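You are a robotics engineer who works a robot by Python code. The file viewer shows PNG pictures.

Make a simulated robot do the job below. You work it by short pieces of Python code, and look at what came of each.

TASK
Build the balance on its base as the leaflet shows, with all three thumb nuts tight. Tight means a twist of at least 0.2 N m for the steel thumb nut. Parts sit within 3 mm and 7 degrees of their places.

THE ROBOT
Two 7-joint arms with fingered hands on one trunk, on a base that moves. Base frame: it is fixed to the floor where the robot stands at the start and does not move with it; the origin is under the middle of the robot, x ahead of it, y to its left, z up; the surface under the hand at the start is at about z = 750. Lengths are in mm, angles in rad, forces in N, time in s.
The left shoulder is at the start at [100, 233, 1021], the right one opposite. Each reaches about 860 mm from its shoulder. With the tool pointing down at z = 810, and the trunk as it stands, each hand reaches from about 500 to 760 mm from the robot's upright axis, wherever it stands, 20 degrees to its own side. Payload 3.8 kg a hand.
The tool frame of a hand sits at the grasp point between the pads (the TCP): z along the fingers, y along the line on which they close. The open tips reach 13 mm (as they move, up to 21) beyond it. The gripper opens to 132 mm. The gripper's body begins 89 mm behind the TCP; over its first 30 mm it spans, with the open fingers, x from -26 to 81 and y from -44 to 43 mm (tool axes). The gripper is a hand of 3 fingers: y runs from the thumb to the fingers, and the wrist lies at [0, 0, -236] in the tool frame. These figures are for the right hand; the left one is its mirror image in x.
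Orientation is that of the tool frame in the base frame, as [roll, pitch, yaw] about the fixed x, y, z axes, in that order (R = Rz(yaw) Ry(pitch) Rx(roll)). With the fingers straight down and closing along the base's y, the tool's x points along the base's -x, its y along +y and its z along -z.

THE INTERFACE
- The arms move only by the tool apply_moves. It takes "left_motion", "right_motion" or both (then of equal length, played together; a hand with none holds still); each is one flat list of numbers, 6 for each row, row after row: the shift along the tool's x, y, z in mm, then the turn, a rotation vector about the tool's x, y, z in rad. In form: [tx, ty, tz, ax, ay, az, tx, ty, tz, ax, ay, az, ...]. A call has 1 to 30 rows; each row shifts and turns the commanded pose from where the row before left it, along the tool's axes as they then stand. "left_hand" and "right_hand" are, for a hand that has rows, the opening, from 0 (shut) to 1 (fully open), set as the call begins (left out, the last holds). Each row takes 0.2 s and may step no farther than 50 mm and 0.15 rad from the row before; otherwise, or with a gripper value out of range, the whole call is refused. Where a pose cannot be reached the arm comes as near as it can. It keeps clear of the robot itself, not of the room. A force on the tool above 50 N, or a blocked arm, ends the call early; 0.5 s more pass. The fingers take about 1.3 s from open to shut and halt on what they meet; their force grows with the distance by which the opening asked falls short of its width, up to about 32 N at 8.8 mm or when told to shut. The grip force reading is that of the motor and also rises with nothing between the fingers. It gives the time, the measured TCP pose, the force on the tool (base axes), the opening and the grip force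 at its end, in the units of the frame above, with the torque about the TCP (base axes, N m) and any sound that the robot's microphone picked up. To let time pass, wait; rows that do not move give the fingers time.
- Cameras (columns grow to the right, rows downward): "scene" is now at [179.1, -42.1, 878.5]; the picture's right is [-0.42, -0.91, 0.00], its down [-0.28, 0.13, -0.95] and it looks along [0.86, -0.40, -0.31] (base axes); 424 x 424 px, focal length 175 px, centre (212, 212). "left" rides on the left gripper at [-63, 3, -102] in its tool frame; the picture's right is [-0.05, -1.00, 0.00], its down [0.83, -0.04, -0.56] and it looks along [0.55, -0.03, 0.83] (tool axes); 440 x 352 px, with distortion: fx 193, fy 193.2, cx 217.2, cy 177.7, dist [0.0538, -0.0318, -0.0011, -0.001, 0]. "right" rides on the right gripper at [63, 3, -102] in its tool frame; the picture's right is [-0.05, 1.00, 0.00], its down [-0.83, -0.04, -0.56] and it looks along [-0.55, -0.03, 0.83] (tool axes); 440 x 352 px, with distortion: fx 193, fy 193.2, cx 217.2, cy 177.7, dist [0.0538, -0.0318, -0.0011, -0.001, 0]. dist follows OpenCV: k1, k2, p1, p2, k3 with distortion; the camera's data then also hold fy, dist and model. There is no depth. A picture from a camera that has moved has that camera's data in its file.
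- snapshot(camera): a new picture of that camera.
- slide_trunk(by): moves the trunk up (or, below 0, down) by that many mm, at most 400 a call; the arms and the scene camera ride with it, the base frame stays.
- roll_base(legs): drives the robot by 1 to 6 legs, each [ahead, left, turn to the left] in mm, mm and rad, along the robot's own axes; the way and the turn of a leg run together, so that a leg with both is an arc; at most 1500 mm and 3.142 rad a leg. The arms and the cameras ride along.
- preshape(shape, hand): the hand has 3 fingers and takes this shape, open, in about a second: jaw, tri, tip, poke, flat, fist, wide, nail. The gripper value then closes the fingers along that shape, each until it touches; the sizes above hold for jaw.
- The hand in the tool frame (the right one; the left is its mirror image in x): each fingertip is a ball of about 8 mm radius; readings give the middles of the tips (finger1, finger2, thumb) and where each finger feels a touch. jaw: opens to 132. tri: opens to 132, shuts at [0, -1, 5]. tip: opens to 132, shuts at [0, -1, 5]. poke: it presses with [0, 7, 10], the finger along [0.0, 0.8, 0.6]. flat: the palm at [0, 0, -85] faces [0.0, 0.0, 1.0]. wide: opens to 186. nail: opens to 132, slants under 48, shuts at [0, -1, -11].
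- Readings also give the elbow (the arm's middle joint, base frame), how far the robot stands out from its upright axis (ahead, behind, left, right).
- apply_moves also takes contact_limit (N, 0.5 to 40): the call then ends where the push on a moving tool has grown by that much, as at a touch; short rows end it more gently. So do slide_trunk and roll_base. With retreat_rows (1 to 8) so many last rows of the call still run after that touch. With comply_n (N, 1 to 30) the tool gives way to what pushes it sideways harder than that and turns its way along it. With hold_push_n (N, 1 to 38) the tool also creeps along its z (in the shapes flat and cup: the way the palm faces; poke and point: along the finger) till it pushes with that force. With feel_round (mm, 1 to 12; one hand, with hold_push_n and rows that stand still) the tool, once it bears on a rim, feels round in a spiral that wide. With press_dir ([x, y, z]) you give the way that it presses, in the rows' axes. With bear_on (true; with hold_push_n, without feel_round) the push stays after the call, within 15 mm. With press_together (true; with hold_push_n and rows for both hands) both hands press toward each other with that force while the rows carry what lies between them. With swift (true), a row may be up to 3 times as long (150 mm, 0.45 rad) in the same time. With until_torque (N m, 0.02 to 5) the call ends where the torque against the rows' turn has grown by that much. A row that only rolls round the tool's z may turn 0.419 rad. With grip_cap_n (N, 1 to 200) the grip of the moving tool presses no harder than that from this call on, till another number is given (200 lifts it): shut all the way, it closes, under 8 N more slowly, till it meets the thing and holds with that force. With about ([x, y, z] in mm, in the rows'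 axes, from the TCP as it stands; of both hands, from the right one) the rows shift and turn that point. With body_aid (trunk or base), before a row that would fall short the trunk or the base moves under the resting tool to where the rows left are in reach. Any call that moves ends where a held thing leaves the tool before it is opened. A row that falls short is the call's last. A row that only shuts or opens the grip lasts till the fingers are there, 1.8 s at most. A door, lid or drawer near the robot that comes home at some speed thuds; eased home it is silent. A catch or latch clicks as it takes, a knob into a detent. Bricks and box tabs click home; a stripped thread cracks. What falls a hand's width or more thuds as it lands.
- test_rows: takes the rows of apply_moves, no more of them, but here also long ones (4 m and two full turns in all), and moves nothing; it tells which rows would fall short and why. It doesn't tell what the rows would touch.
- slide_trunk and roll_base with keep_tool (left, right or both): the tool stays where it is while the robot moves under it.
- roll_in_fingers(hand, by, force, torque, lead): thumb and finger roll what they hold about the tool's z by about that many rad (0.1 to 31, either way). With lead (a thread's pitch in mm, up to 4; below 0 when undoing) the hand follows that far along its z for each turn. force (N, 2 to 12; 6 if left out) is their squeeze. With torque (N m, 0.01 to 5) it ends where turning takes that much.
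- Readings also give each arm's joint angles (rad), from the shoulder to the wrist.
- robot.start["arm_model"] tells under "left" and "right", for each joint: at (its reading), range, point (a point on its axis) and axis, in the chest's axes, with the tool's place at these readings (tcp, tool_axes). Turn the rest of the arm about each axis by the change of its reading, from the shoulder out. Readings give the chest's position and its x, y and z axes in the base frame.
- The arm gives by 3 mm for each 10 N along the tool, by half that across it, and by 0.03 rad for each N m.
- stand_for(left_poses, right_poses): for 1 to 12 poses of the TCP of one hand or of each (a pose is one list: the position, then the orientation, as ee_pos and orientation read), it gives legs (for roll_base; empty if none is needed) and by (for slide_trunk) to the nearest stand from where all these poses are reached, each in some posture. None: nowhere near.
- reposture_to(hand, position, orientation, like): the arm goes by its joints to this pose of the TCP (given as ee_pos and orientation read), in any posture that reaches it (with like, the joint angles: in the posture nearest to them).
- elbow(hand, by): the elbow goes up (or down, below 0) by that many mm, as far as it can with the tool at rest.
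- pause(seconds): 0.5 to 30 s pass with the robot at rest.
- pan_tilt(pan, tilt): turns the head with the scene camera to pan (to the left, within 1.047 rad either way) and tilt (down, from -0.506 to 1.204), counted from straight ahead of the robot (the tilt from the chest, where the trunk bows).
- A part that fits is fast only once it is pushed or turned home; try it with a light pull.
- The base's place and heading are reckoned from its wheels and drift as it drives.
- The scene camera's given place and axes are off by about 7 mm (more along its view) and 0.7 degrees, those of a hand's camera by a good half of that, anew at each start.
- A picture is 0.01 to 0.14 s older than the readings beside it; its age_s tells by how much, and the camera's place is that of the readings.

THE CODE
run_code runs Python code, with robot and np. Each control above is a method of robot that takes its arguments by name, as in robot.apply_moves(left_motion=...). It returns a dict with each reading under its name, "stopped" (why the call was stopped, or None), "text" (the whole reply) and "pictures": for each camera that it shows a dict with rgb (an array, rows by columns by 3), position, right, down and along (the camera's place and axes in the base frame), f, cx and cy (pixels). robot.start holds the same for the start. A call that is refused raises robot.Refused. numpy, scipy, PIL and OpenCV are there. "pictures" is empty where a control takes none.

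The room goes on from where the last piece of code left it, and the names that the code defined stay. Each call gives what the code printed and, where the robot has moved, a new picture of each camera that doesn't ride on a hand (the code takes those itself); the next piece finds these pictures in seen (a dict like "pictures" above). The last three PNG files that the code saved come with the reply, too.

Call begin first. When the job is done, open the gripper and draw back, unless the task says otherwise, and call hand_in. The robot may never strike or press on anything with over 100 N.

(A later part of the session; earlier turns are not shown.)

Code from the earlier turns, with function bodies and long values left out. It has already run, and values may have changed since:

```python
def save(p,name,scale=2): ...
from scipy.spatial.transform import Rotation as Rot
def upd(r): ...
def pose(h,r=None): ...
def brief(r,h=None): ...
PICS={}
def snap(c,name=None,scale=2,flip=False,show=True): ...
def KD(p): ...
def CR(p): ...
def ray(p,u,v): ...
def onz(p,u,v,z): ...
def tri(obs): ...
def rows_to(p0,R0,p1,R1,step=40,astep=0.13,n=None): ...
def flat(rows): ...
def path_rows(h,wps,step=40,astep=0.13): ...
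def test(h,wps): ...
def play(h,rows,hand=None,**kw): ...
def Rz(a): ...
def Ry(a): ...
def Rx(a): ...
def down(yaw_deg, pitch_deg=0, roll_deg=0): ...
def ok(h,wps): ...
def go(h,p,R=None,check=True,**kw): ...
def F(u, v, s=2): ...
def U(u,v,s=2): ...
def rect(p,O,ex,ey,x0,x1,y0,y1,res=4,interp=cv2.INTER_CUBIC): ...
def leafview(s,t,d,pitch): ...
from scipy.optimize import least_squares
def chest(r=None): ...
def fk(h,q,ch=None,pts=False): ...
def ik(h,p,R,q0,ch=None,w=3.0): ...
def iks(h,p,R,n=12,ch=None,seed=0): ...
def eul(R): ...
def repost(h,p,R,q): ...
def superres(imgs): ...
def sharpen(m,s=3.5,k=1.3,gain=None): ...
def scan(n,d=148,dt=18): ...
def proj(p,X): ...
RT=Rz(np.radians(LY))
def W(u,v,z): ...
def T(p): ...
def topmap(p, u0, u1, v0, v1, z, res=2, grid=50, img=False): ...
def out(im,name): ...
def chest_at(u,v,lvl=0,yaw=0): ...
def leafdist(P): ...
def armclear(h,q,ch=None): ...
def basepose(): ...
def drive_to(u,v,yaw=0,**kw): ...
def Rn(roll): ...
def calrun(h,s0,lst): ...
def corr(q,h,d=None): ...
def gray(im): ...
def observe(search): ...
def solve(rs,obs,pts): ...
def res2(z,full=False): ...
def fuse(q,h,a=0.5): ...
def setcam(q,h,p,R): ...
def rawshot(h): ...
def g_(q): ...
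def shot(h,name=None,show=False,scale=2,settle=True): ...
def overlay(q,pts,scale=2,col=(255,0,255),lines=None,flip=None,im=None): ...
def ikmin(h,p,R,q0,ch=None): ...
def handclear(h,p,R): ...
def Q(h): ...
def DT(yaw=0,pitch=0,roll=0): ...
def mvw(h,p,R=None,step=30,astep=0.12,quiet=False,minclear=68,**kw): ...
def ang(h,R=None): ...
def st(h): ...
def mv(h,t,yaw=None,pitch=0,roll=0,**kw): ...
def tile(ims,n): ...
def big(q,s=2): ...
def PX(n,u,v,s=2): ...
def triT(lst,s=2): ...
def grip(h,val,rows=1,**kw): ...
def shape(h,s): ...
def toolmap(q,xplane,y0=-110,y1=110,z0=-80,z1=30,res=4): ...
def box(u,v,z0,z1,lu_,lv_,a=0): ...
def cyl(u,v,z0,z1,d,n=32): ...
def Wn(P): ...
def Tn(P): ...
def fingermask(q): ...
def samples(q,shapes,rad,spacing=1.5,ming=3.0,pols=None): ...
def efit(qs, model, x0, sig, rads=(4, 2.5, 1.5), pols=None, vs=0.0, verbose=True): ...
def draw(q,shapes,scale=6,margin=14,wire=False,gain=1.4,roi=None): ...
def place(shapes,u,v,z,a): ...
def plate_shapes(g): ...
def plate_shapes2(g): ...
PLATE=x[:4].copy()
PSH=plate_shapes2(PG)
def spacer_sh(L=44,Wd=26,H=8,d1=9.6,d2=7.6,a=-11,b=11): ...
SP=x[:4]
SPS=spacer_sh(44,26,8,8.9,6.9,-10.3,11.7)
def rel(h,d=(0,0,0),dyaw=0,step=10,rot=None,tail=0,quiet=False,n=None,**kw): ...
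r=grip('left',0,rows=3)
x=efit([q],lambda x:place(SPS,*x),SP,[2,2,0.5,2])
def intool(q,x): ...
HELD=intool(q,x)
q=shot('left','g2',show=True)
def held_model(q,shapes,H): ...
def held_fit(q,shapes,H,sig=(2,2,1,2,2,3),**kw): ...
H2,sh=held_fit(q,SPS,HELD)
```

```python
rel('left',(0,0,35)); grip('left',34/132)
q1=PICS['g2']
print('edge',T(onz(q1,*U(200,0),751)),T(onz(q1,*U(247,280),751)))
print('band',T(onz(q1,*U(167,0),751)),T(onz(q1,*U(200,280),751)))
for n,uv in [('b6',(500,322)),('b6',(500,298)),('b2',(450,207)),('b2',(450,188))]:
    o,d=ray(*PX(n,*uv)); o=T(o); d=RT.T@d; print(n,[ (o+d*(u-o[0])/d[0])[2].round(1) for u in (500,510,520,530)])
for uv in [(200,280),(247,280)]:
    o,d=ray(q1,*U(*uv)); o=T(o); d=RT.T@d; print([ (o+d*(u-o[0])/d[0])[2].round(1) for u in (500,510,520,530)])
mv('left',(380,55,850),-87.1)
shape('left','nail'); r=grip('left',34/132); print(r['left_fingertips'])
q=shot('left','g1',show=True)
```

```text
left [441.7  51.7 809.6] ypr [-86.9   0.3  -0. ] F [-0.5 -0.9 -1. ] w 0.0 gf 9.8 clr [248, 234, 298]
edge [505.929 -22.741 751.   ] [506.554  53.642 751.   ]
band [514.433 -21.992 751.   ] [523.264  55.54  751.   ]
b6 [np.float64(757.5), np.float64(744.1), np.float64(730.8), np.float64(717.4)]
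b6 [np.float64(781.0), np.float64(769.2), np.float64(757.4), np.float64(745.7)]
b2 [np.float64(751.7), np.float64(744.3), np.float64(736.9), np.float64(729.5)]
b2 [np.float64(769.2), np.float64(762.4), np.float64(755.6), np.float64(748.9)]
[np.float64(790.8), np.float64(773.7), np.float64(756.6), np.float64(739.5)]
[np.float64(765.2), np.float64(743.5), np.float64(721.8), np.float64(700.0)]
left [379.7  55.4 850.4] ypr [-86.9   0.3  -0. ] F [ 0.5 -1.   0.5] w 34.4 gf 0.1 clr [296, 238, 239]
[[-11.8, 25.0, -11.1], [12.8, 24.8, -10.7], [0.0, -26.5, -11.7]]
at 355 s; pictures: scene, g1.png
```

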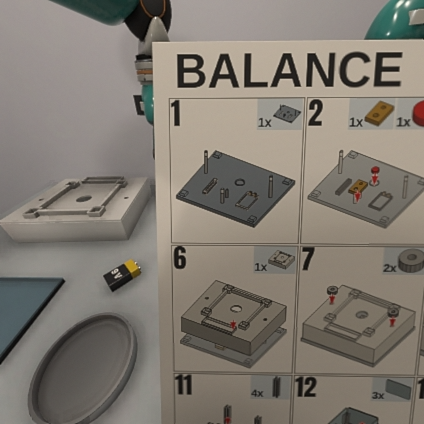

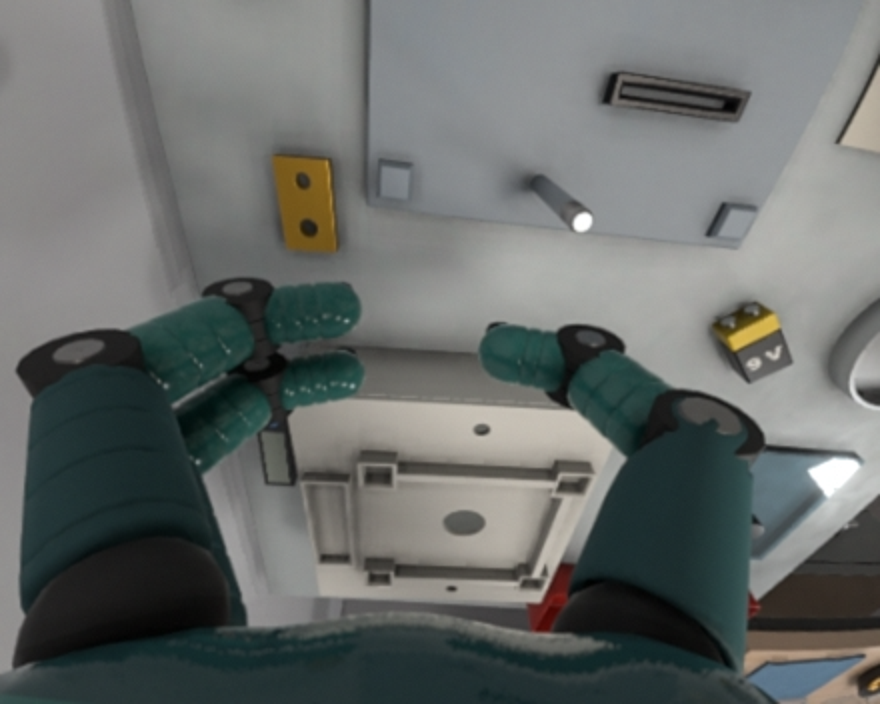

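```python
mv('right',(400,-420,960),0); mv('right',(400,-560,920),0)
q=shot('right','w1',show=True)
mv('right',(400,-600,900),20)
q=shot('right','w2',show=True)
```

```text
right [ 398.5 -419.4  959. ] ypr [-0.3  0.1 -0. ] F [0.3 0.2 0.6] w 39.1 gf 0.0 clr [193, 194, 252]
right [ 403.  -560.9  921.7] ypr [0.3 0.1 0.2] F [-0.2 -0.4 -0.3] w 39.1 gf 0.0 clr [177, 182, 290]
right [ 400.3 -599.2  899.1] ypr [20.4  0.1  0.3] F [0.2 0.  0.1] w 39.1 gf 0.0 clr [160, 165, 309]
at 361 s; pictures: scene, w1.png, w2.png
```

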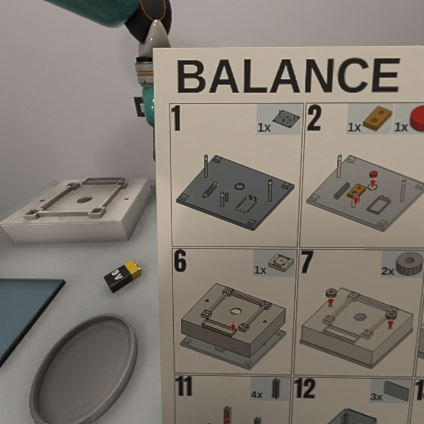

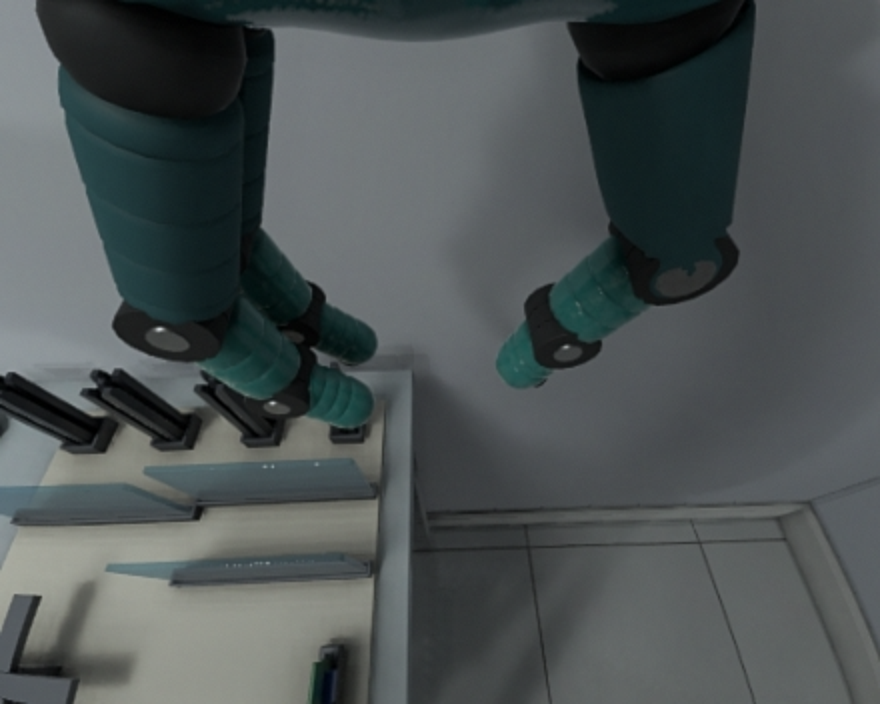

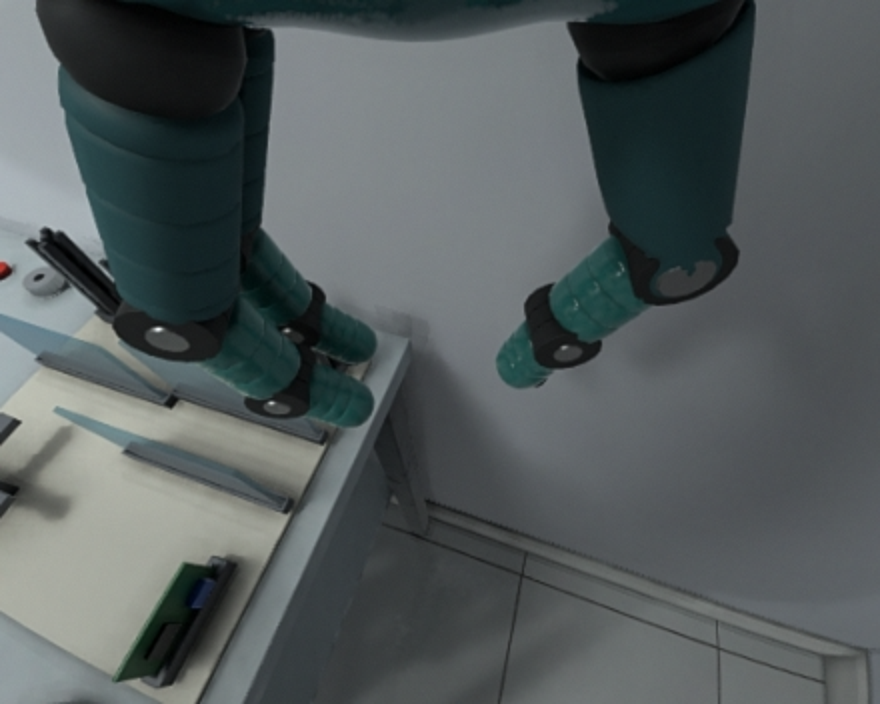

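```python
for n,uv,z in [('w1',(528,525),0),('w1',(693,521),0),('w2',(525,551),0),('w2',(717,621),0),('w1',(412,371),751),('w2',(411,339),751),('w1',(528,510),80),('w2',(427,532),0)]:
    print(n,uv,T(onz(*PX(n,*uv),z)))
mv('right',(400,-520,960),0); mv('right',(330,-290,960),0)
```

```text
w1 (528, 525) [ 497.757 -771.368    0.   ]
w1 (693, 521) [  491.742 -1170.94      0.   ]
w2 (525, 551) [ 499.705 -759.764    0.   ]
w2 (717, 621) [  494.017 -1163.983     0.   ]
w1 (412, 371) [ 500.36 -541.22  751.  ]
w2 (411, 339) [ 500.283 -541.567  751.   ]
w1 (528, 510) [ 516.143 -760.409   80.   ]
w2 (427, 532) [ 468.859 -532.974    0.   ]
right [ 400.6 -519.9  958.8] ypr [-0.6 -0.2 -0.4] F [-0.1 -0.  -0.2] w 39.1 gf 0.0 clr [192, 199, 274]
right [ 328.4 -289.1  961.8] ypr [ 0.1 -0.1 -0.1] F [-0.2  0.7 -0.4] w 39.1 gf 0.1 clr [194, 189, 183]
at 365 s; pictures: scene
```

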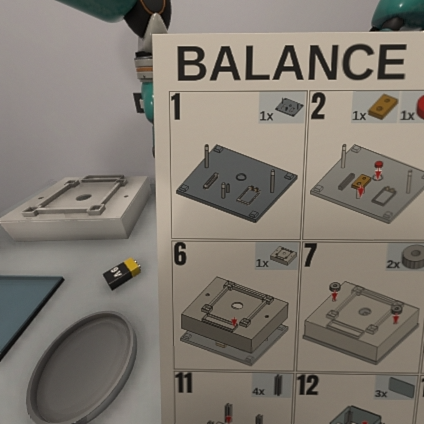

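```python
mv('left',(425,52.5,800),-87.1)
mv('left',(441.5,52.5,785),-87.1,contact_limit=4)
def look(h,shapes,x0,sig=(2,2,0.5,2),name='g1',show=False,**kw):
    q=shot(h,name,show=show); x=efit([q],lambda x:place(shapes,*x),x0,sig,**kw); t=T(q['tcp'][0]); print('  tcp',t.round(1),'part-tcp',(x[:3]-t).round(2),'yaw',ang(h,q['tcp'][1]).round(2)); return q,x,t
q,x,t=look('left',SPS,SP)
rel('left',(x[0]-t[0],x[1]+5-t[1],765-t[2]),step=5,contact_limit=3)
q,x,t=look('left',SPS,SP)
rel('left',(0,0,-16),step=1,contact_limit=2.5)
q,x,t=look('left',SPS,SP,show=True); st('left')
```

```text
left [424.1  53.1 799.5] ypr [-87.5   0.2  -0.1] F [ 0.8 -0.2  0.1] w 34.4 gf 0.2 clr [258, 233, 280]
left [442.2  51.3 785.1] ypr [-86.9   0.2  -0.2] F [ 0.6 -0.  -0.2] w 34.4 gf 0.1 clr [238, 225, 297]
fit [440.56  47.69 758.57 -88.13] sd [0.07 0.12 0.27 0.26] n [162] rms 0.23 
  tcp [442.3  51.8 786. ] part-tcp [ -1.7   -4.14 -27.47] yaw [-86.91   0.19  -0.08]
left [442.6  50.8 764.7] ypr [-86.9   0.2  -0.1] F [ 0.7 -0.4  0.5] w 34.4 gf 0.0 clr [228, 216, 298]
fit [440.17  46.98 758.3  -88.03] sd [0.06 0.11 0.23 0.24] n [181] rms 0.25 
  tcp [442.3  51.2 764. ] part-tcp [-2.15 -4.24 -5.74] yaw [-86.89   0.23  -0.12]
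left [441.9  52.6 748.2] ypr [-86.9   0.2  -0.2] F [-0.2  1.6  0.8] w 34.5 gf 0.1 clr [223, 211, 299]
   | left_touch: [-, -, [-9.2, -46.1, -14.1]]
fit [440.13  47.   757.83 -87.76] sd [0.04 0.1  0.18 0.22] n [196] rms 0.26 
  tcp [441.8  52.7 748.6] part-tcp [-1.65 -5.66  9.27] yaw [-86.97   0.22  -0.22]
left [441.8  52.5 748.2] ypr [-87.    0.2  -0.2] F [-0.   0.7  1. ] w 34.5 gf 0.1 clr [223, 211, 299]
   | left_touch: [-, -, [-9.0, -47.3, -14.6]]
at 374 s; pictures: scene, g1.png
```

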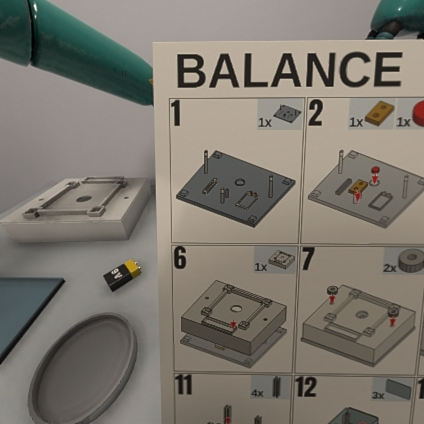

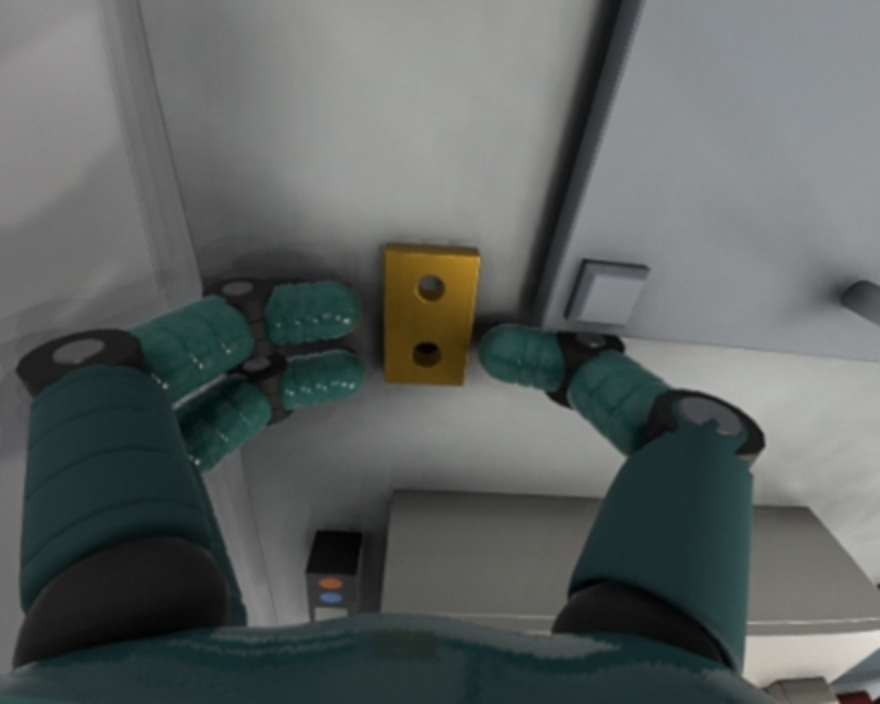

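```python
rel('left',(-1,1.5,0),tail=1)
r=upd(robot.apply_moves(left_motion=[0.]*6*4,hold_push_n=3)); st('left')
r=upd(robot.apply_moves(left_motion=[0.]*6*8,left_hand=0,hold_push_n=3,grip_cap_n=5)); st('left'); print(r['left_fingertips'])
q,x,t=look('left',SPS,[440.5,47,758,-87.5],show=True)
```

```text
left [440.6  53.7 747.6] ypr [-87.    0.3  -0.2] F [0.2 0.1 0.3] w 34.5 gf 0.1 clr [224, 212, 298]
   | left_touch: [-, -, [-8.8, -46.9, -16.1]]
left [440.7  53.4 747.3] ypr [-87.    0.1  -0. ] F [0.3 0.8 2.5] w 34.5 gf 0.1 clr [223, 211, 298]
   | left_touch: [[-9.8, 20.1, -2.7], [12.6, 19.9, -3.2], [-9.2, -48.0, -17.0]]
left [440.8  53.3 747.2] ypr [-87.    0.1  -0. ] F [0.4 0.4 3. ] w 22.1 gf 4.8 clr [224, 212, 298]
   | left_touch: [[-10.5, 13.4, -7.3], [11.7, 14.0, -7.4], [0.1, -13.7, -10.5]]
[[-11.2, 17.5, -11.2], [12.1, 18.8, -10.1], [0.0, -21.0, -12.4]]
fit [440.19  48.02 758.46 -87.92] sd [0.07 0.1  0.19 0.25] n [149] rms 0.23 
  tcp [441.5  54.3 747.7] part-tcp [-1.28 -6.26 10.79] yaw [-86.95   0.17   0.05]
at 378 s; pictures: scene, g1.png
```

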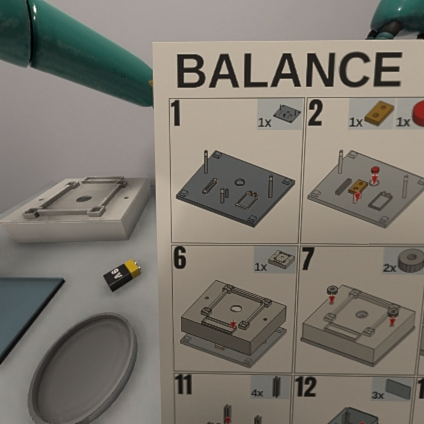

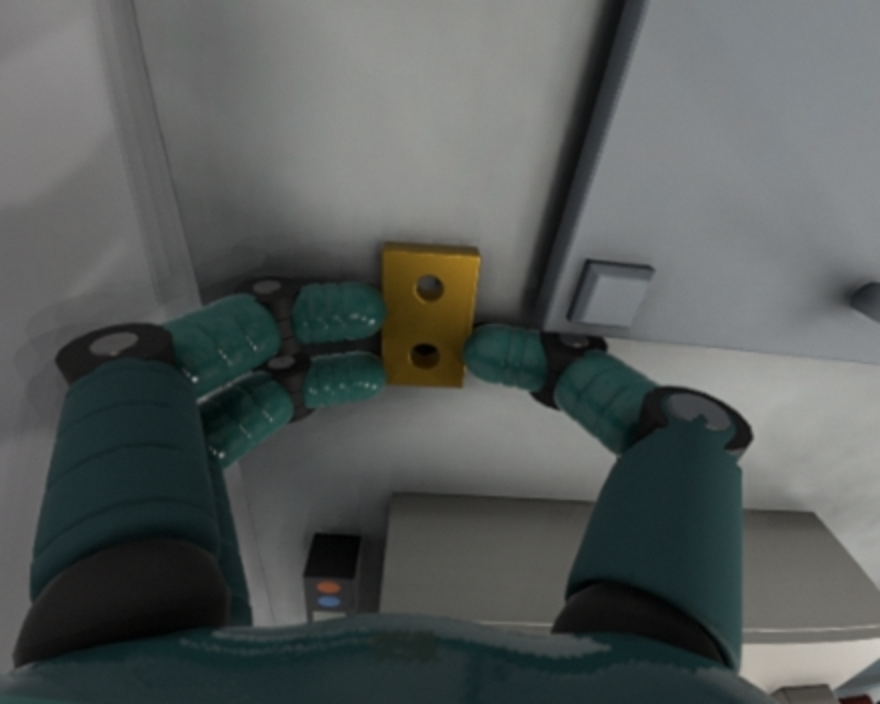

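```python
HELD=intool(q,x); print(HELD[0])
rel('left',(0,0,12),step=4,grip_cap_n=7)
q=shot('left','g2'); st('left'); H2,sh=held_fit(q,SPS,HELD); out(draw(q,sh,8),'a')
```

```text
[ -6.214  -1.605 -10.771]
left [441.6  53.5 757.5] ypr [-87.    0.1  -0.1] F [-0.2  0.5 -0.6] w 21.1 gf 7.7 clr [227, 215, 298]
   | left_touch: [[-11.0, 10.9, -10.3], [11.8, 11.1, -10.6], [-0.3, -15.4, -10.7]]
left [441.9  53.5 757.6] ypr [-87.    0.1  -0.1] F [ 0.1 -0.  -0.6] w 21.1 gf 6.8 clr [227, 215, 298]
   | left_touch: [[-11.3, 11.8, -10.6], [11.1, 10.7, -11.1], [-0.4, -15.6, -9.2]]
fit [-0.   -0.48  0.81 -2.57  1.16 -0.28] sd [0.12 0.07 0.29 0.91 0.51 0.33] n [152] rms 0.22
at 379 s; pictures: scene, a.png
```

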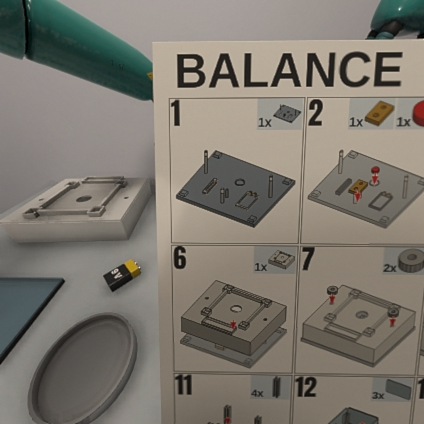

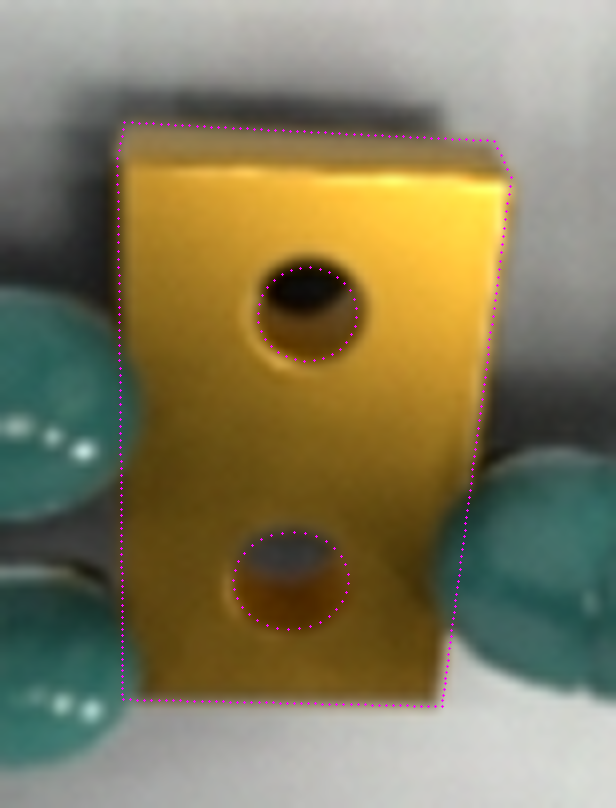

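```python
HELD=H2
def PP(u,v,z=0,P=None):
    P=PLATE if P is None else P
    return P[:3]+Rz(np.radians(P[3]))@np.array([u,v,z],float)
def held_now(q,H):
    p,R=q['tcp']; c=T(p+R@H[0]); Rr=RT.T@R@H[1]; return c,np.degrees(Rot.from_matrix(Rr).as_euler('xyz'))
def tcp_for(c,yaw,H,R0):
    # keep the tool's tilt R0, turn about the vertical so that the part has this yaw and place
    a=np.degrees(Rot.from_matrix(RT.T@R0@H[1]).as_euler('xyz'))[2]; R=Rz(np.radians(yaw-a))@R0
    return W(*c)-R@H[0],R
rel('left',(-10,0,90),step=10)
p,R=tcp_for(PP(-65.7,0,92),PLATE[3],HELD,DT(-87))
mvw('left',p,R,step=14,astep=0.08)
p,R=tcp_for(PP(-65.7,0,40.3+8+8),PLATE[3],HELD,DT(-87))
mvw('left',p,R,step=10)
q=shot('left','g2',show=True); H2,sh=held_fit(q,SPS,HELD)
Pq=efit([q],lambda x:place(PSH,*x),PLATE,[2,2,1,0.5],rads=(3,2,1.5))
print(held_now(q,H2),PP(-65.7,0,0,Pq))
out(draw(q,sh+place(PSH,*Pq),3),'a')
```

```text
left [431.3  54.  847.8] ypr [-87.    0.1  -0.1] F [-0.1 -0.4 -0.2] w 19.5 gf 7.0 clr [267, 249, 288]
   | left_touch: [[-9.3, 11.7, -6.0], [13.5, 10.8, -6.9], [-0.5, -15.3, -2.4]]
left [256.3 -65.9 847.4] ypr [-0.   0.1  0.3] F [ 0.8 -0.2  0. ] w 18.2 gf 6.4 clr [262, 130, 107]
   | left_touch: [[-9.8, 10.7, -7.0], [12.6, 11.1, -8.3], [0.6, -14.9, -3.1]]
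left [258.6 -64.8 811.1] ypr [-0.1 -0.  -0.1] F [-0.4  0.6 -1.7] w 18.2 gf 7.1 clr [252, 116, 110]
   | left_touch: [[-9.2, 10.9, -8.2], [11.9, 11.4, -8.6], [-0.3, -14.8, -3.3]]
fit [-0.65  0.37  0.99  1.27  4.46 -0.24] sd [0.2  0.11 0.5  1.19 1.01 0.52] n [145] rms 0.33 
fit [327.96 -66.36 766.12  -0.64] sd [0.03 0.03 0.05 0.02] n [861] rms 0.17 
(array([264.124, -64.999, 819.507]), array([ 1.082,  5.85 , -0.557])) [262.266 -65.63  766.125]
at 389 s; pictures: scene, g2.png, a.png
```

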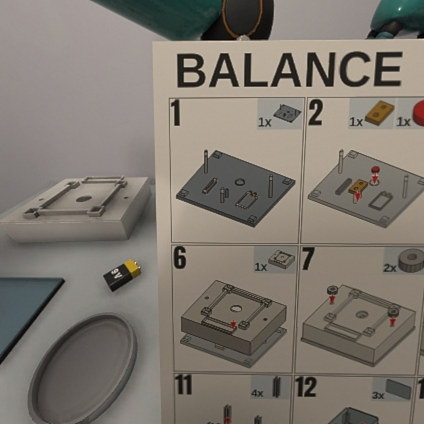

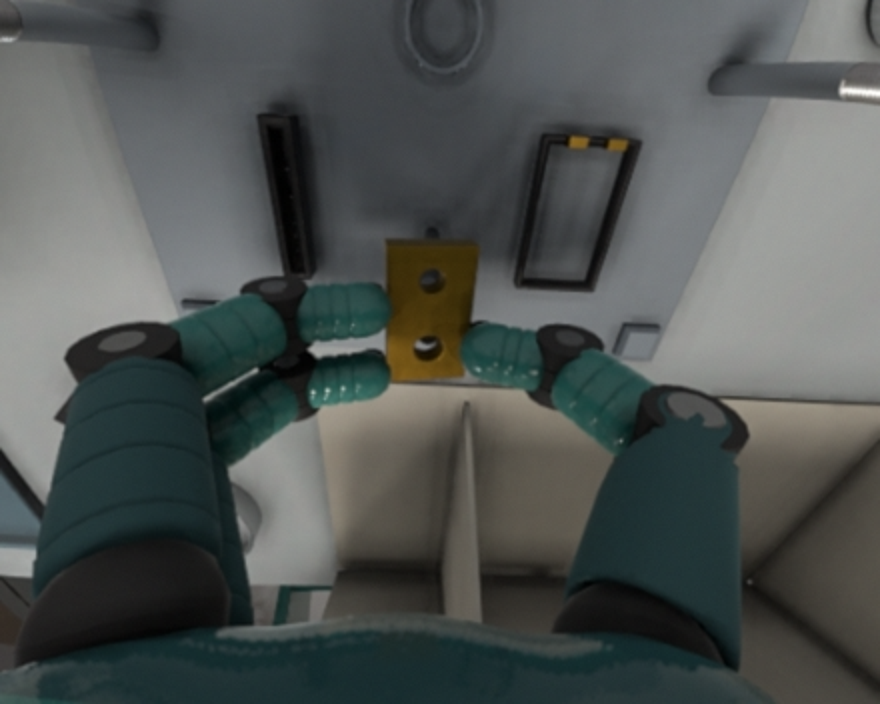

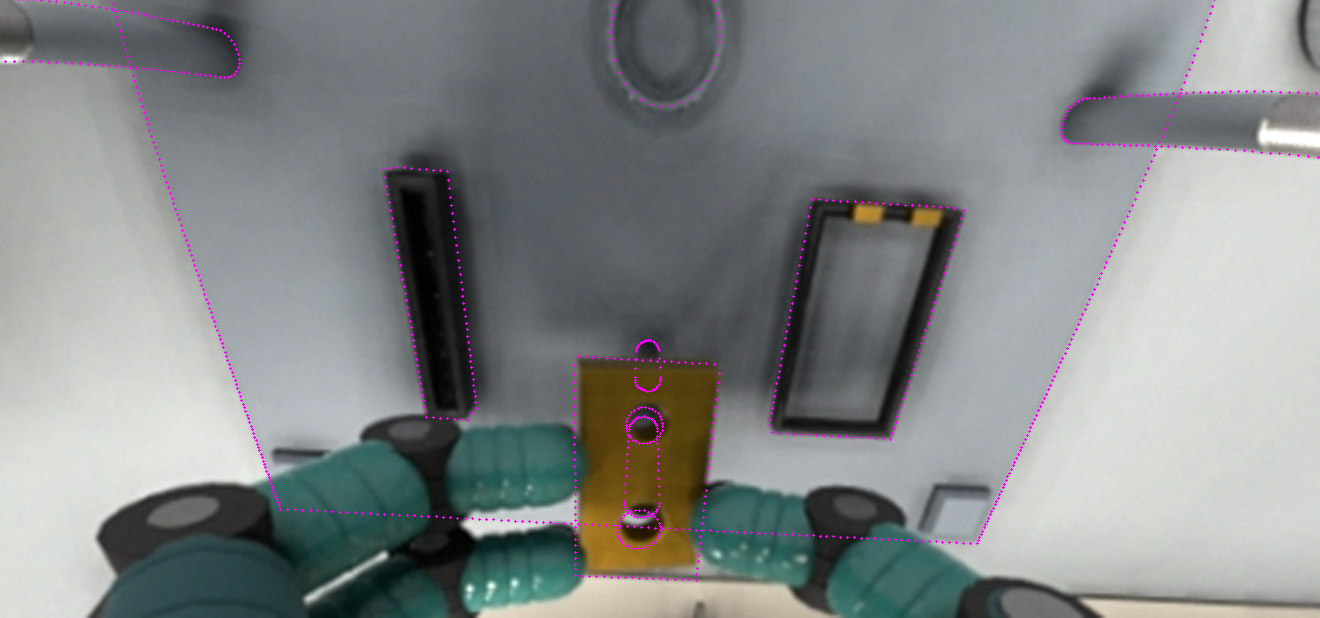

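```python
SPS=spacer_sh(44,26,8,9.3,7.4,-10.3,11.7)+[box(0,0,0,0.01,44,26)]
H3,sh=held_fit(q,SPS,H2,sig=(4,3,4,10,10,4),rads=(3,2,1.5,1.5,1.2))
c,a=held_now(q,H3); print(c,a,H3[0])
def part_pt(q,H,loc):
    p,R=q['tcp']; return T(p+R@(H[0]+H[1]@np.array(loc,float)))
print(part_pt(q,H3,(-10.3,0,-8)),PP(-76,0,40.3,Pq))
out(draw(q,sh+place(PSH,*Pq)[4:5],10,gain=2.2,roi=sh[0]),'a')
```

```text
fit [-0.05 -0.45  2.41  1.41  8.58 -0.32] sd [0.17 0.05 0.21 1.08 0.86 0.39] n [237] rms 0.19 
[264.173 -65.45  817.102] [-0.417 14.42  -0.519] [-6.91  -2.17  -6.562]
[252.205 -65.4   811.919] [251.966 -65.516 806.425]
at 389 s; pictures: a.png
```

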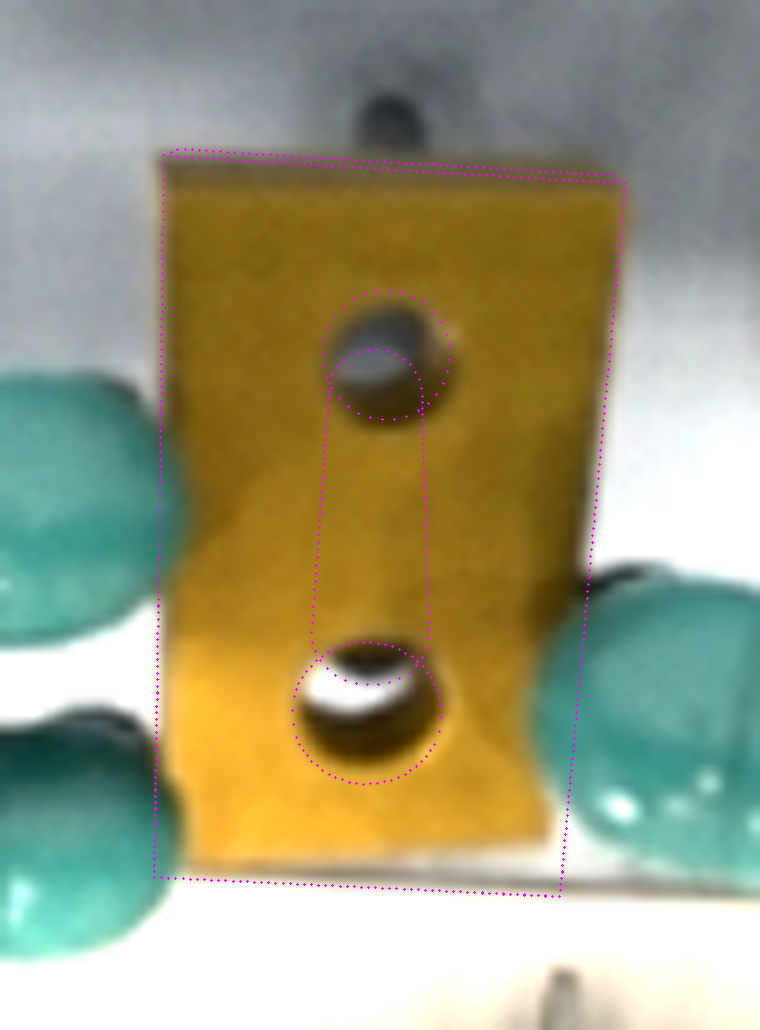

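```python
a_=proj(q,Wn(sh[0])); x0,y0=np.maximum(a_.min(0)-14,0).astype(int)
px=np.array([(165,192),(622,190),(163,868),(552,836),(163,153),(600,157),(393,365),(370,700)])/10-0.5+[x0,y0]
loc=np.array([(22,13,0),(22,-13,0),(-22,13,0),(-22,-13,0),(22,13,-8),(22,-13,-8),(11.7,0,0),(-10.3,0,0)],float)
def pnp_held(q,loc,px,H):
    m=held_model(q,[loc],H); s=least_squares(lambda x:np.r_[(proj(q,Wn(m(x)[0]))-px).ravel(),x*0.01],np.zeros(6)); print('pnp',s.x,np.abs(s.fun).max())
    return (H[0]+s.x[:3],Rot.from_rotvec(np.radians(s.x[3:6])).as_matrix()@H[1])
H3=pnp_held(q,loc,px,HELD)
SPS=spacer_sh(44,26,8,9.3,7.4,-10.3,11.7)+[box(0,0,0,0.01,44,26)]; SPP=[(-1,0,1),(1,1,0),(1,1,0),(-1,-1,0)]
H3,sh=held_fit(q,SPS,H3,sig=(2,2,2,5,5,2),rads=(1.5,1.2),pols=SPP)
print(held_now(q,H3),H3[0]); print(part_pt(q,H3,(-10.3,0,-8)),PP(-76,0,40.3,Pq))
out(draw(q,sh,10,gain=2.2,roi=sh[0]),'a')
```

```text
pnp [ 0.373 -0.466  5.291 -7.393  1.927  0.143] 0.8269959972375318
fit [ 0.29  0.12  0.34  2.14  1.74 -0.49] sd [0.38 0.11 0.75 1.45 0.99 0.46] n [188] rms 0.15 
(array([262.811, -65.713, 814.867]), array([ 7.625,  5.133, -0.223])) [-5.55  -2.43  -4.326]
[251.847 -64.608 807.891] [251.966 -65.516 806.425]
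at 389 s; pictures: a.png
```

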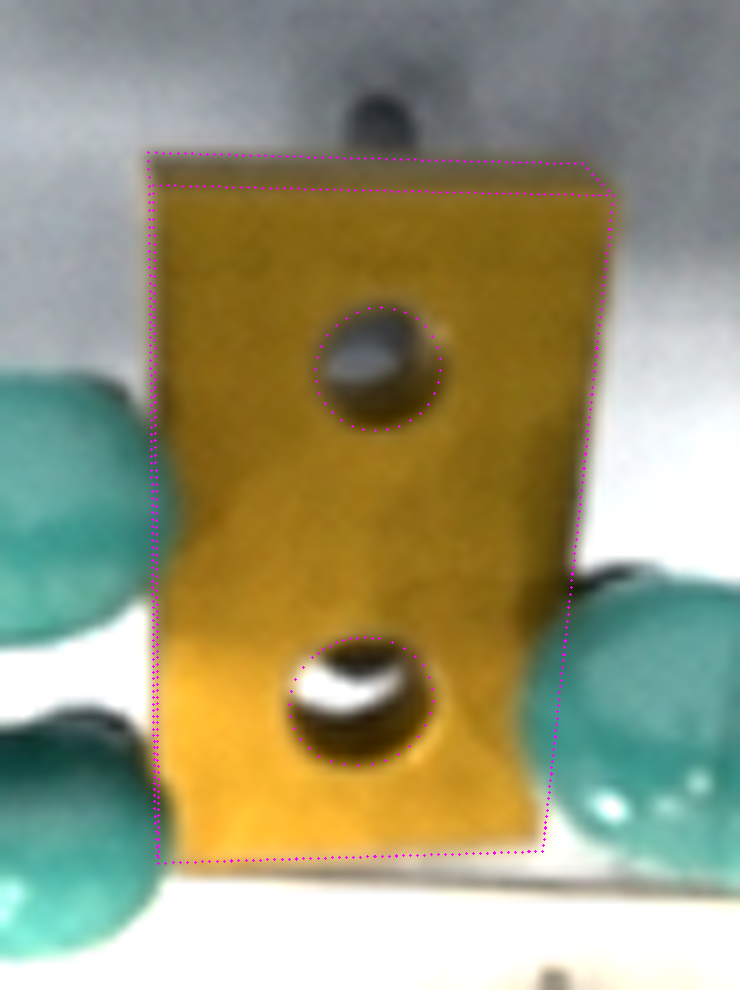

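```python
def rel_about(h,pt,d=(0,0,0),rot=(0,0,0),step=10,tail=0,quiet=False,tcp=None,**kw):
    p,R=tcp or pose(h); Rw=RT@Rot.from_rotvec(np.radians(rot)).as_matrix()@RT.T; c=W(*pt)
    p1=c+Rw@(p-c)+RT@np.array(d,float)
    r=play(h,rows_to(p,R,p1,Rw@R,step=step,astep=0.05)+[[0]*6]*tail,**kw)
    if not quiet: st(h)
    return r
rel_about('left',(251.85,-64.6,807.9),(0.1,-0.9,0.3),(-6,-3.5,-0.4),tcp=q['tcp'])
q=shot('left','g2',settle=False); H4,sh=held_fit(q,SPS,H3,sig=(2,2,2,5,5,2),rads=(2,1.5,1.2),pols=SPP)
Pq=efit([q],lambda x:place(PSH,*x),PLATE,[2,2,1,0.5],rads=(3,2,1.5))
print(held_now(q,H4),H4[0]); print(part_pt(q,H4,(-10.3,0,-8)),PP(-76,0,40.3,Pq))
out(draw(q,sh,8,gain=2.2,roi=sh[0]),'a')
```

```text
left [257.5 -65.3 812.2] ypr [-0.5  3.2 -6.1] F [-0.2  0.5 -0.8] w 18.2 gf 7.3 clr [268, 103, 98]
   | left_touch: [[-10.3, 11.6, -6.8], [11.5, 10.5, -7.8], [-0.3, -14.4, -3.0]]
fit [-0.11 -0.1  -0.09 -2.   -0.71  0.31] sd [0.33 0.1  0.65 1.47 0.83 0.48] n [150] rms 0.14 
fit [329.06 -67.88 766.57  -0.73] sd [0.03 0.03 0.06 0.02] n [806] rms 0.18 
(array([263.529, -67.005, 817.911]), array([ 3.738,  1.16 , -1.158])) [-5.664 -2.535 -4.416]
[253.082 -66.272 810.138] [253.061 -66.913 806.875]
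at 390 s; pictures: scene, a.png
```

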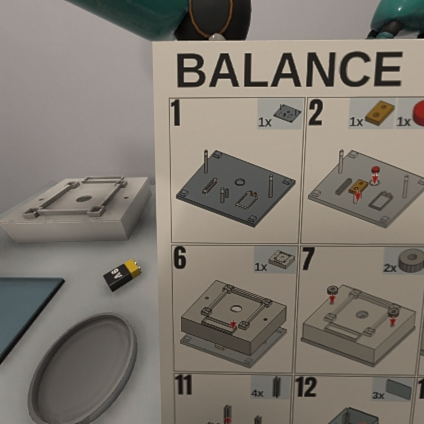

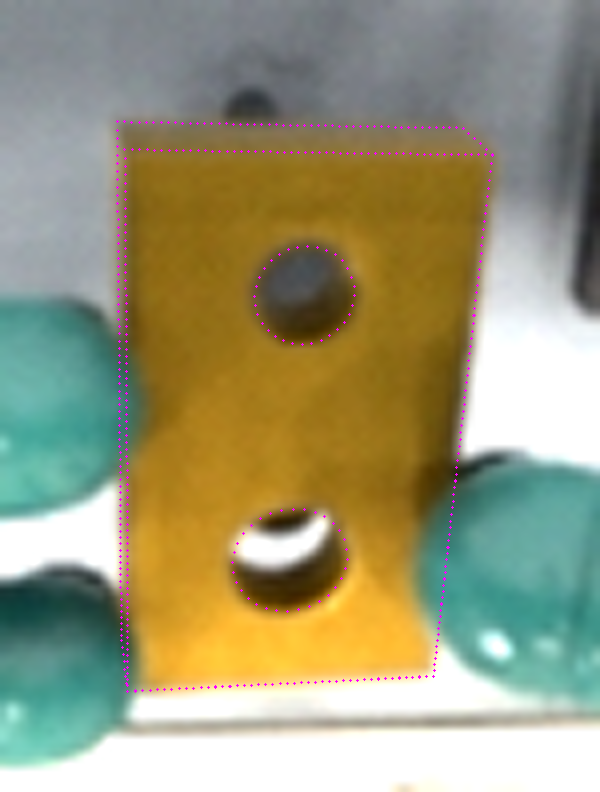

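```python
rel('left',(0,-0.5,-1),dyaw=0.4,quiet=True)
rel('left',(0,0,-13),step=2,contact_limit=2.5)
q=shot('left','g2',settle=False); H5,sh=held_fit(q,SPS,H4,sig=(2,2,2,5,5,2),rads=(2,1.5,1.2),pols=SPP)
Pq=efit([q],lambda x:place(PSH,*x),PLATE,[2,2,1,0.5],rads=(3,2,1.5))
print(held_now(q,H5),H5[0]); print(part_pt(q,H5,(-10.3,0,-8)),PP(-76,0,40.3,Pq),part_pt(q,H5,(11.7,0,-8)),PP(-54,0,21,Pq))
out(draw(q,sh,8,gain=2.2,roi=sh[0]),'a')
```

```text
STOPPED stopped in row 5 (left hand): the force on the tool changed by as much as was asked; the commanded pose now lies on the row's line, as far along as the tool got
left [258.1 -64.5 806.6] ypr [ 0.1  3.7 -5.9] F [-0.1 -1.2 -0.2] w 18.4 gf 6.9 clr [266, 98, 95]
   | left_touch: [[-9.3, 10.9, -5.8], [11.3, 11.1, -7.2], [-0.4, -15.0, -4.5]]
   | stopped in row 5 (left hand): the force on the tool changed by as much as was asked; the commanded pose now lies on the row's line, as far along as the tool got
fit [-0.63 -0.02 -1.   -2.43  2.88 -0.17] sd [0.42 0.1  0.84 1.35 1.13 0.52] n [144] rms 0.13 
fit [328.32 -66.8  765.65  -0.7 ] sd [0.03 0.03 0.06 0.02] n [818] rms 0.19 
(array([263.302, -66.241, 812.904]), array([ 6.224,  3.588, -0.528])) [-6.293 -2.559 -5.416]
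[252.533 -65.274 805.611] [252.327 -65.873 805.95 ] [274.489 -65.476 804.234] [274.325 -66.141 786.65 ]
at 392 s; pictures: scene, a.png
```

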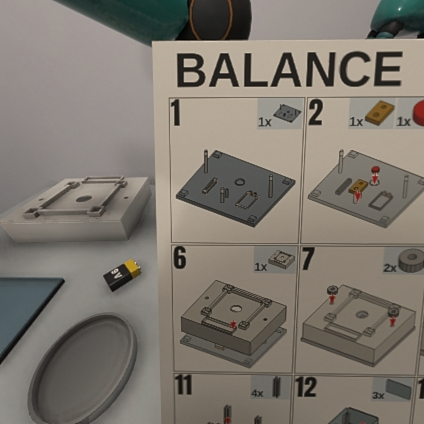

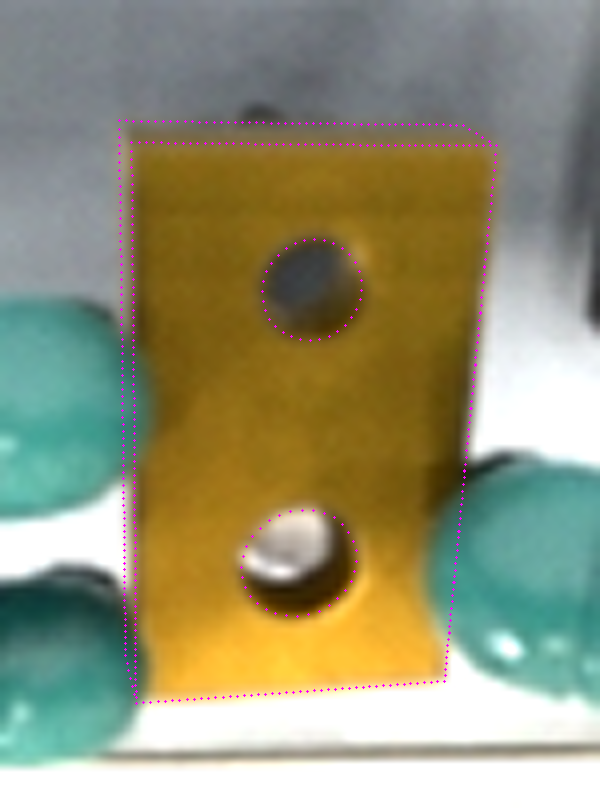

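```python
rel_about('left',(252.5,-65.3,805.6),(-0.2,-0.9,0),(-2,-1,0),tcp=q['tcp'],tail=1)
rel('left',(0,0,-8),step=1,contact_limit=2.5)
def chk(H):
    global q,Pq
    q=shot('left','g2',settle=False); H5,sh=held_fit(q,SPS,H,sig=(2,2,2,5,5,2),rads=(2,1.5,1.2),pols=SPP)
    Pq=efit([q],lambda x:place(PSH,*x),PLATE,[2,2,1,0.5],rads=(3,2,1.5))
    print(held_now(q,H5),H5[0]); print(part_pt(q,H5,(-10.3,0,-8))-PP(-76,0,40.3,Pq),part_pt(q,H5,(11.7,0,-8))-PP(-54,0,21,Pq))
    out(draw(q,sh,8,gain=2.2,roi=sh[0]),'a'); return H5
H5=chk(H5)
```

```text
left [259.3 -64.1 806.4] ypr [ 0.2  4.5 -8.2] F [-0.8 -0.  -0.3] w 18.4 gf 7.0 clr [271, 96, 93]
   | left_touch: [[-9.2, 10.9, -5.6], [10.2, 10.5, -7.3], [-0.4, -15.2, -4.0]]
STOPPED stopped in row 3 (left hand): the force on the tool changed by as much as was asked; the commanded pose now lies on the row's line, as far along as the tool got
left [259.1 -64.3 805.9] ypr [ 0.2  4.5 -8.2] F [ 0.2 -0.  -0.7] w 18.5 gf 6.9 clr [270, 96, 93]
   | left_touch: [[-8.8, 10.8, -6.1], [10.4, 10.9, -6.7], [0.4, -15.6, -3.8]]
   | stopped in row 3 (left hand): the force on the tool changed by as much as was asked; the commanded pose now lies on the row's line, as far along as the tool got
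fit [-0.24 -0.01 -0.35 -0.37  1.03 -0.19] sd [0.43 0.1  0.84 1.33 1.16 0.56] n [120] rms 0.12 
fit [328.7  -66.99 765.95  -0.65] sd [0.03 0.03 0.06 0.02] n [781] rms 0.18 
(array([264.892, -66.678, 813.398]), array([ 4.405,  3.807, -0.535])) [-6.535 -2.571 -5.77 ]
[ 1.385  0.165 -0.124] [ 1.337  0.209 17.715]
at 394 s; pictures: scene, a.png
```

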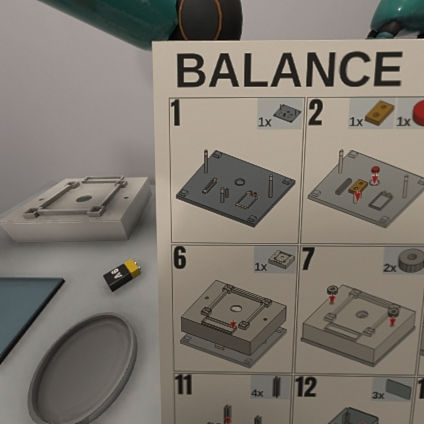

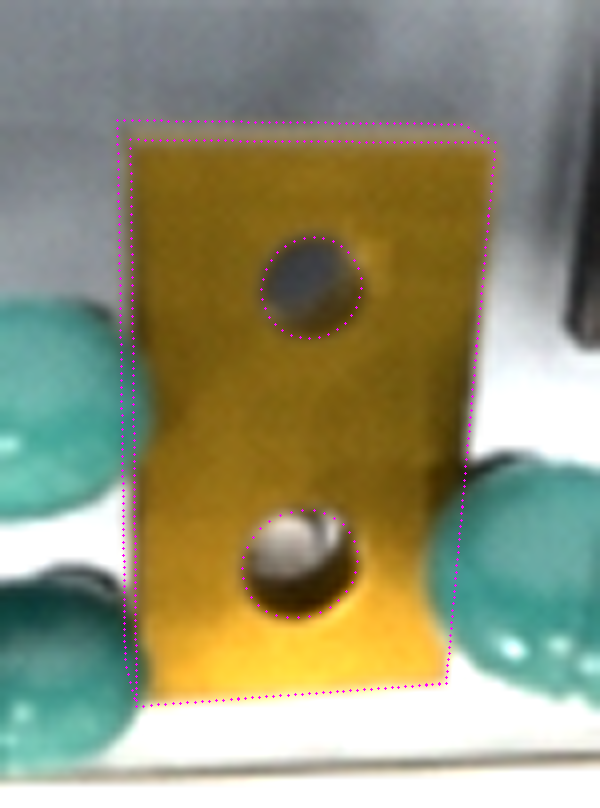

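```python
for it in range(4):
    e=part_pt(q,H5,(-10.3,0,-8))-PP(-76,0,40.3,Pq)
    if e[2]<-5: break
    rel('left',(-e[0],-e[1],0.3),tail=1,quiet=True)
    rel('left',(0,0,-8),step=1,contact_limit=3)
    H5=chk(H5)
```

```text
left [256.2 -64.8 799.8] ypr [ 0.2  4.5 -8.2] F [-0.8  0.6 -0.5] w 19.1 gf 6.7 clr [268, 93, 91]
   | left_touch: [[-9.5, 11.2, -6.0], [10.1, 11.5, -6.6], [1.2, -14.8, -3.1]]
fit [ 0.08 -0.29 -0.19 -1.   -0.51 -0.14] sd [0.45 0.11 0.86 1.28 1.1  0.53] n [116] rms 0.15 
fit [328.38 -67.09 766.19  -0.7 ] sd [0.03 0.03 0.05 0.02] n [789] rms 0.18 
(array([262.869, -67.208, 806.607]), array([ 5.397,  3.259, -0.232])) [-6.456 -2.857 -5.959]
[-0.245 -0.249 -7.247] [-0.279 -0.069 10.802]
at 396 s; pictures: scene, a.png
```

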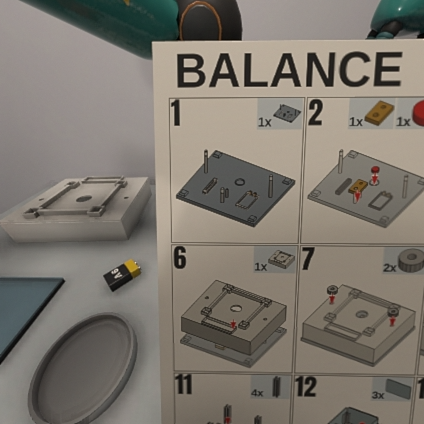

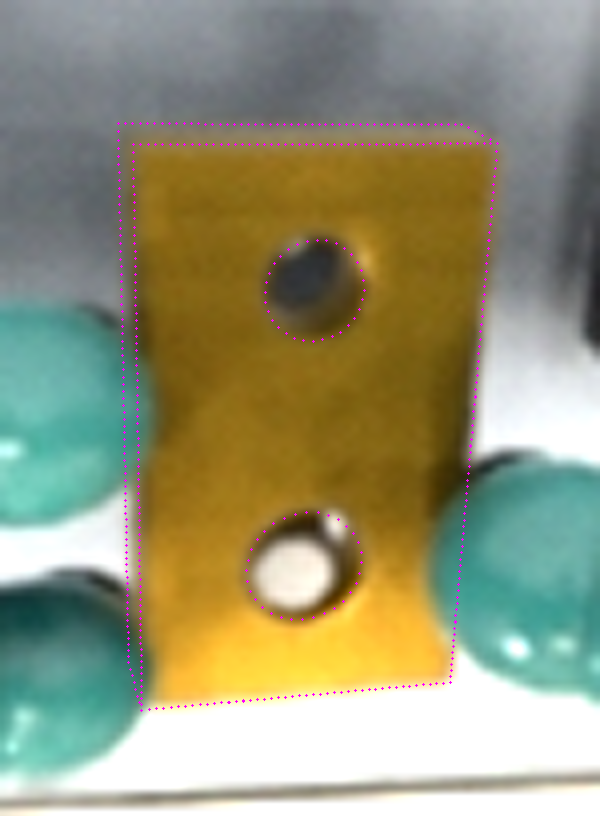

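```python
rel('left',(0.1,0.1,-31),step=2,contact_limit=3)
H5=chk(H5)
```

```text
STOPPED stopped in row 16 (left hand): the force on the tool changed by as much as was asked; the commanded pose now lies on the row's line, as far along as the tool got
left [257.5 -65.  769.8] ypr [ 0.2  4.6 -8.2] F [-1.9  0.1 -1.2] w 19.1 gf 6.6 clr [258, 86, 89]
   | left_touch: [[-9.9, 10.7, -6.1], [10.3, 10.5, -6.4], [0.9, -14.9, -3.5]]
   | stopped in row 16 (left hand): the force on the tool changed by as much as was asked; the commanded pose now lies on the row's line, as far along as the tool got
fit [-0.86  0.5  -2.13  2.74 -1.36 -0.59] sd [0.29 0.14 0.66 1.7  1.   0.7 ] n [136] rms 0.14 
fit [328.74 -67.48 766.08  -0.68] sd [0.03 0.03 0.03 0.02] n [897] rms 0.21 
(array([264.014, -66.232, 778.77 ]), array([2.581, 1.929, 0.2  ])) [-7.319 -2.359 -8.087]
[  0.7     0.673 -35.248] [  0.689   1.009 -16.689]
at 400 s; pictures: scene, a.png
```

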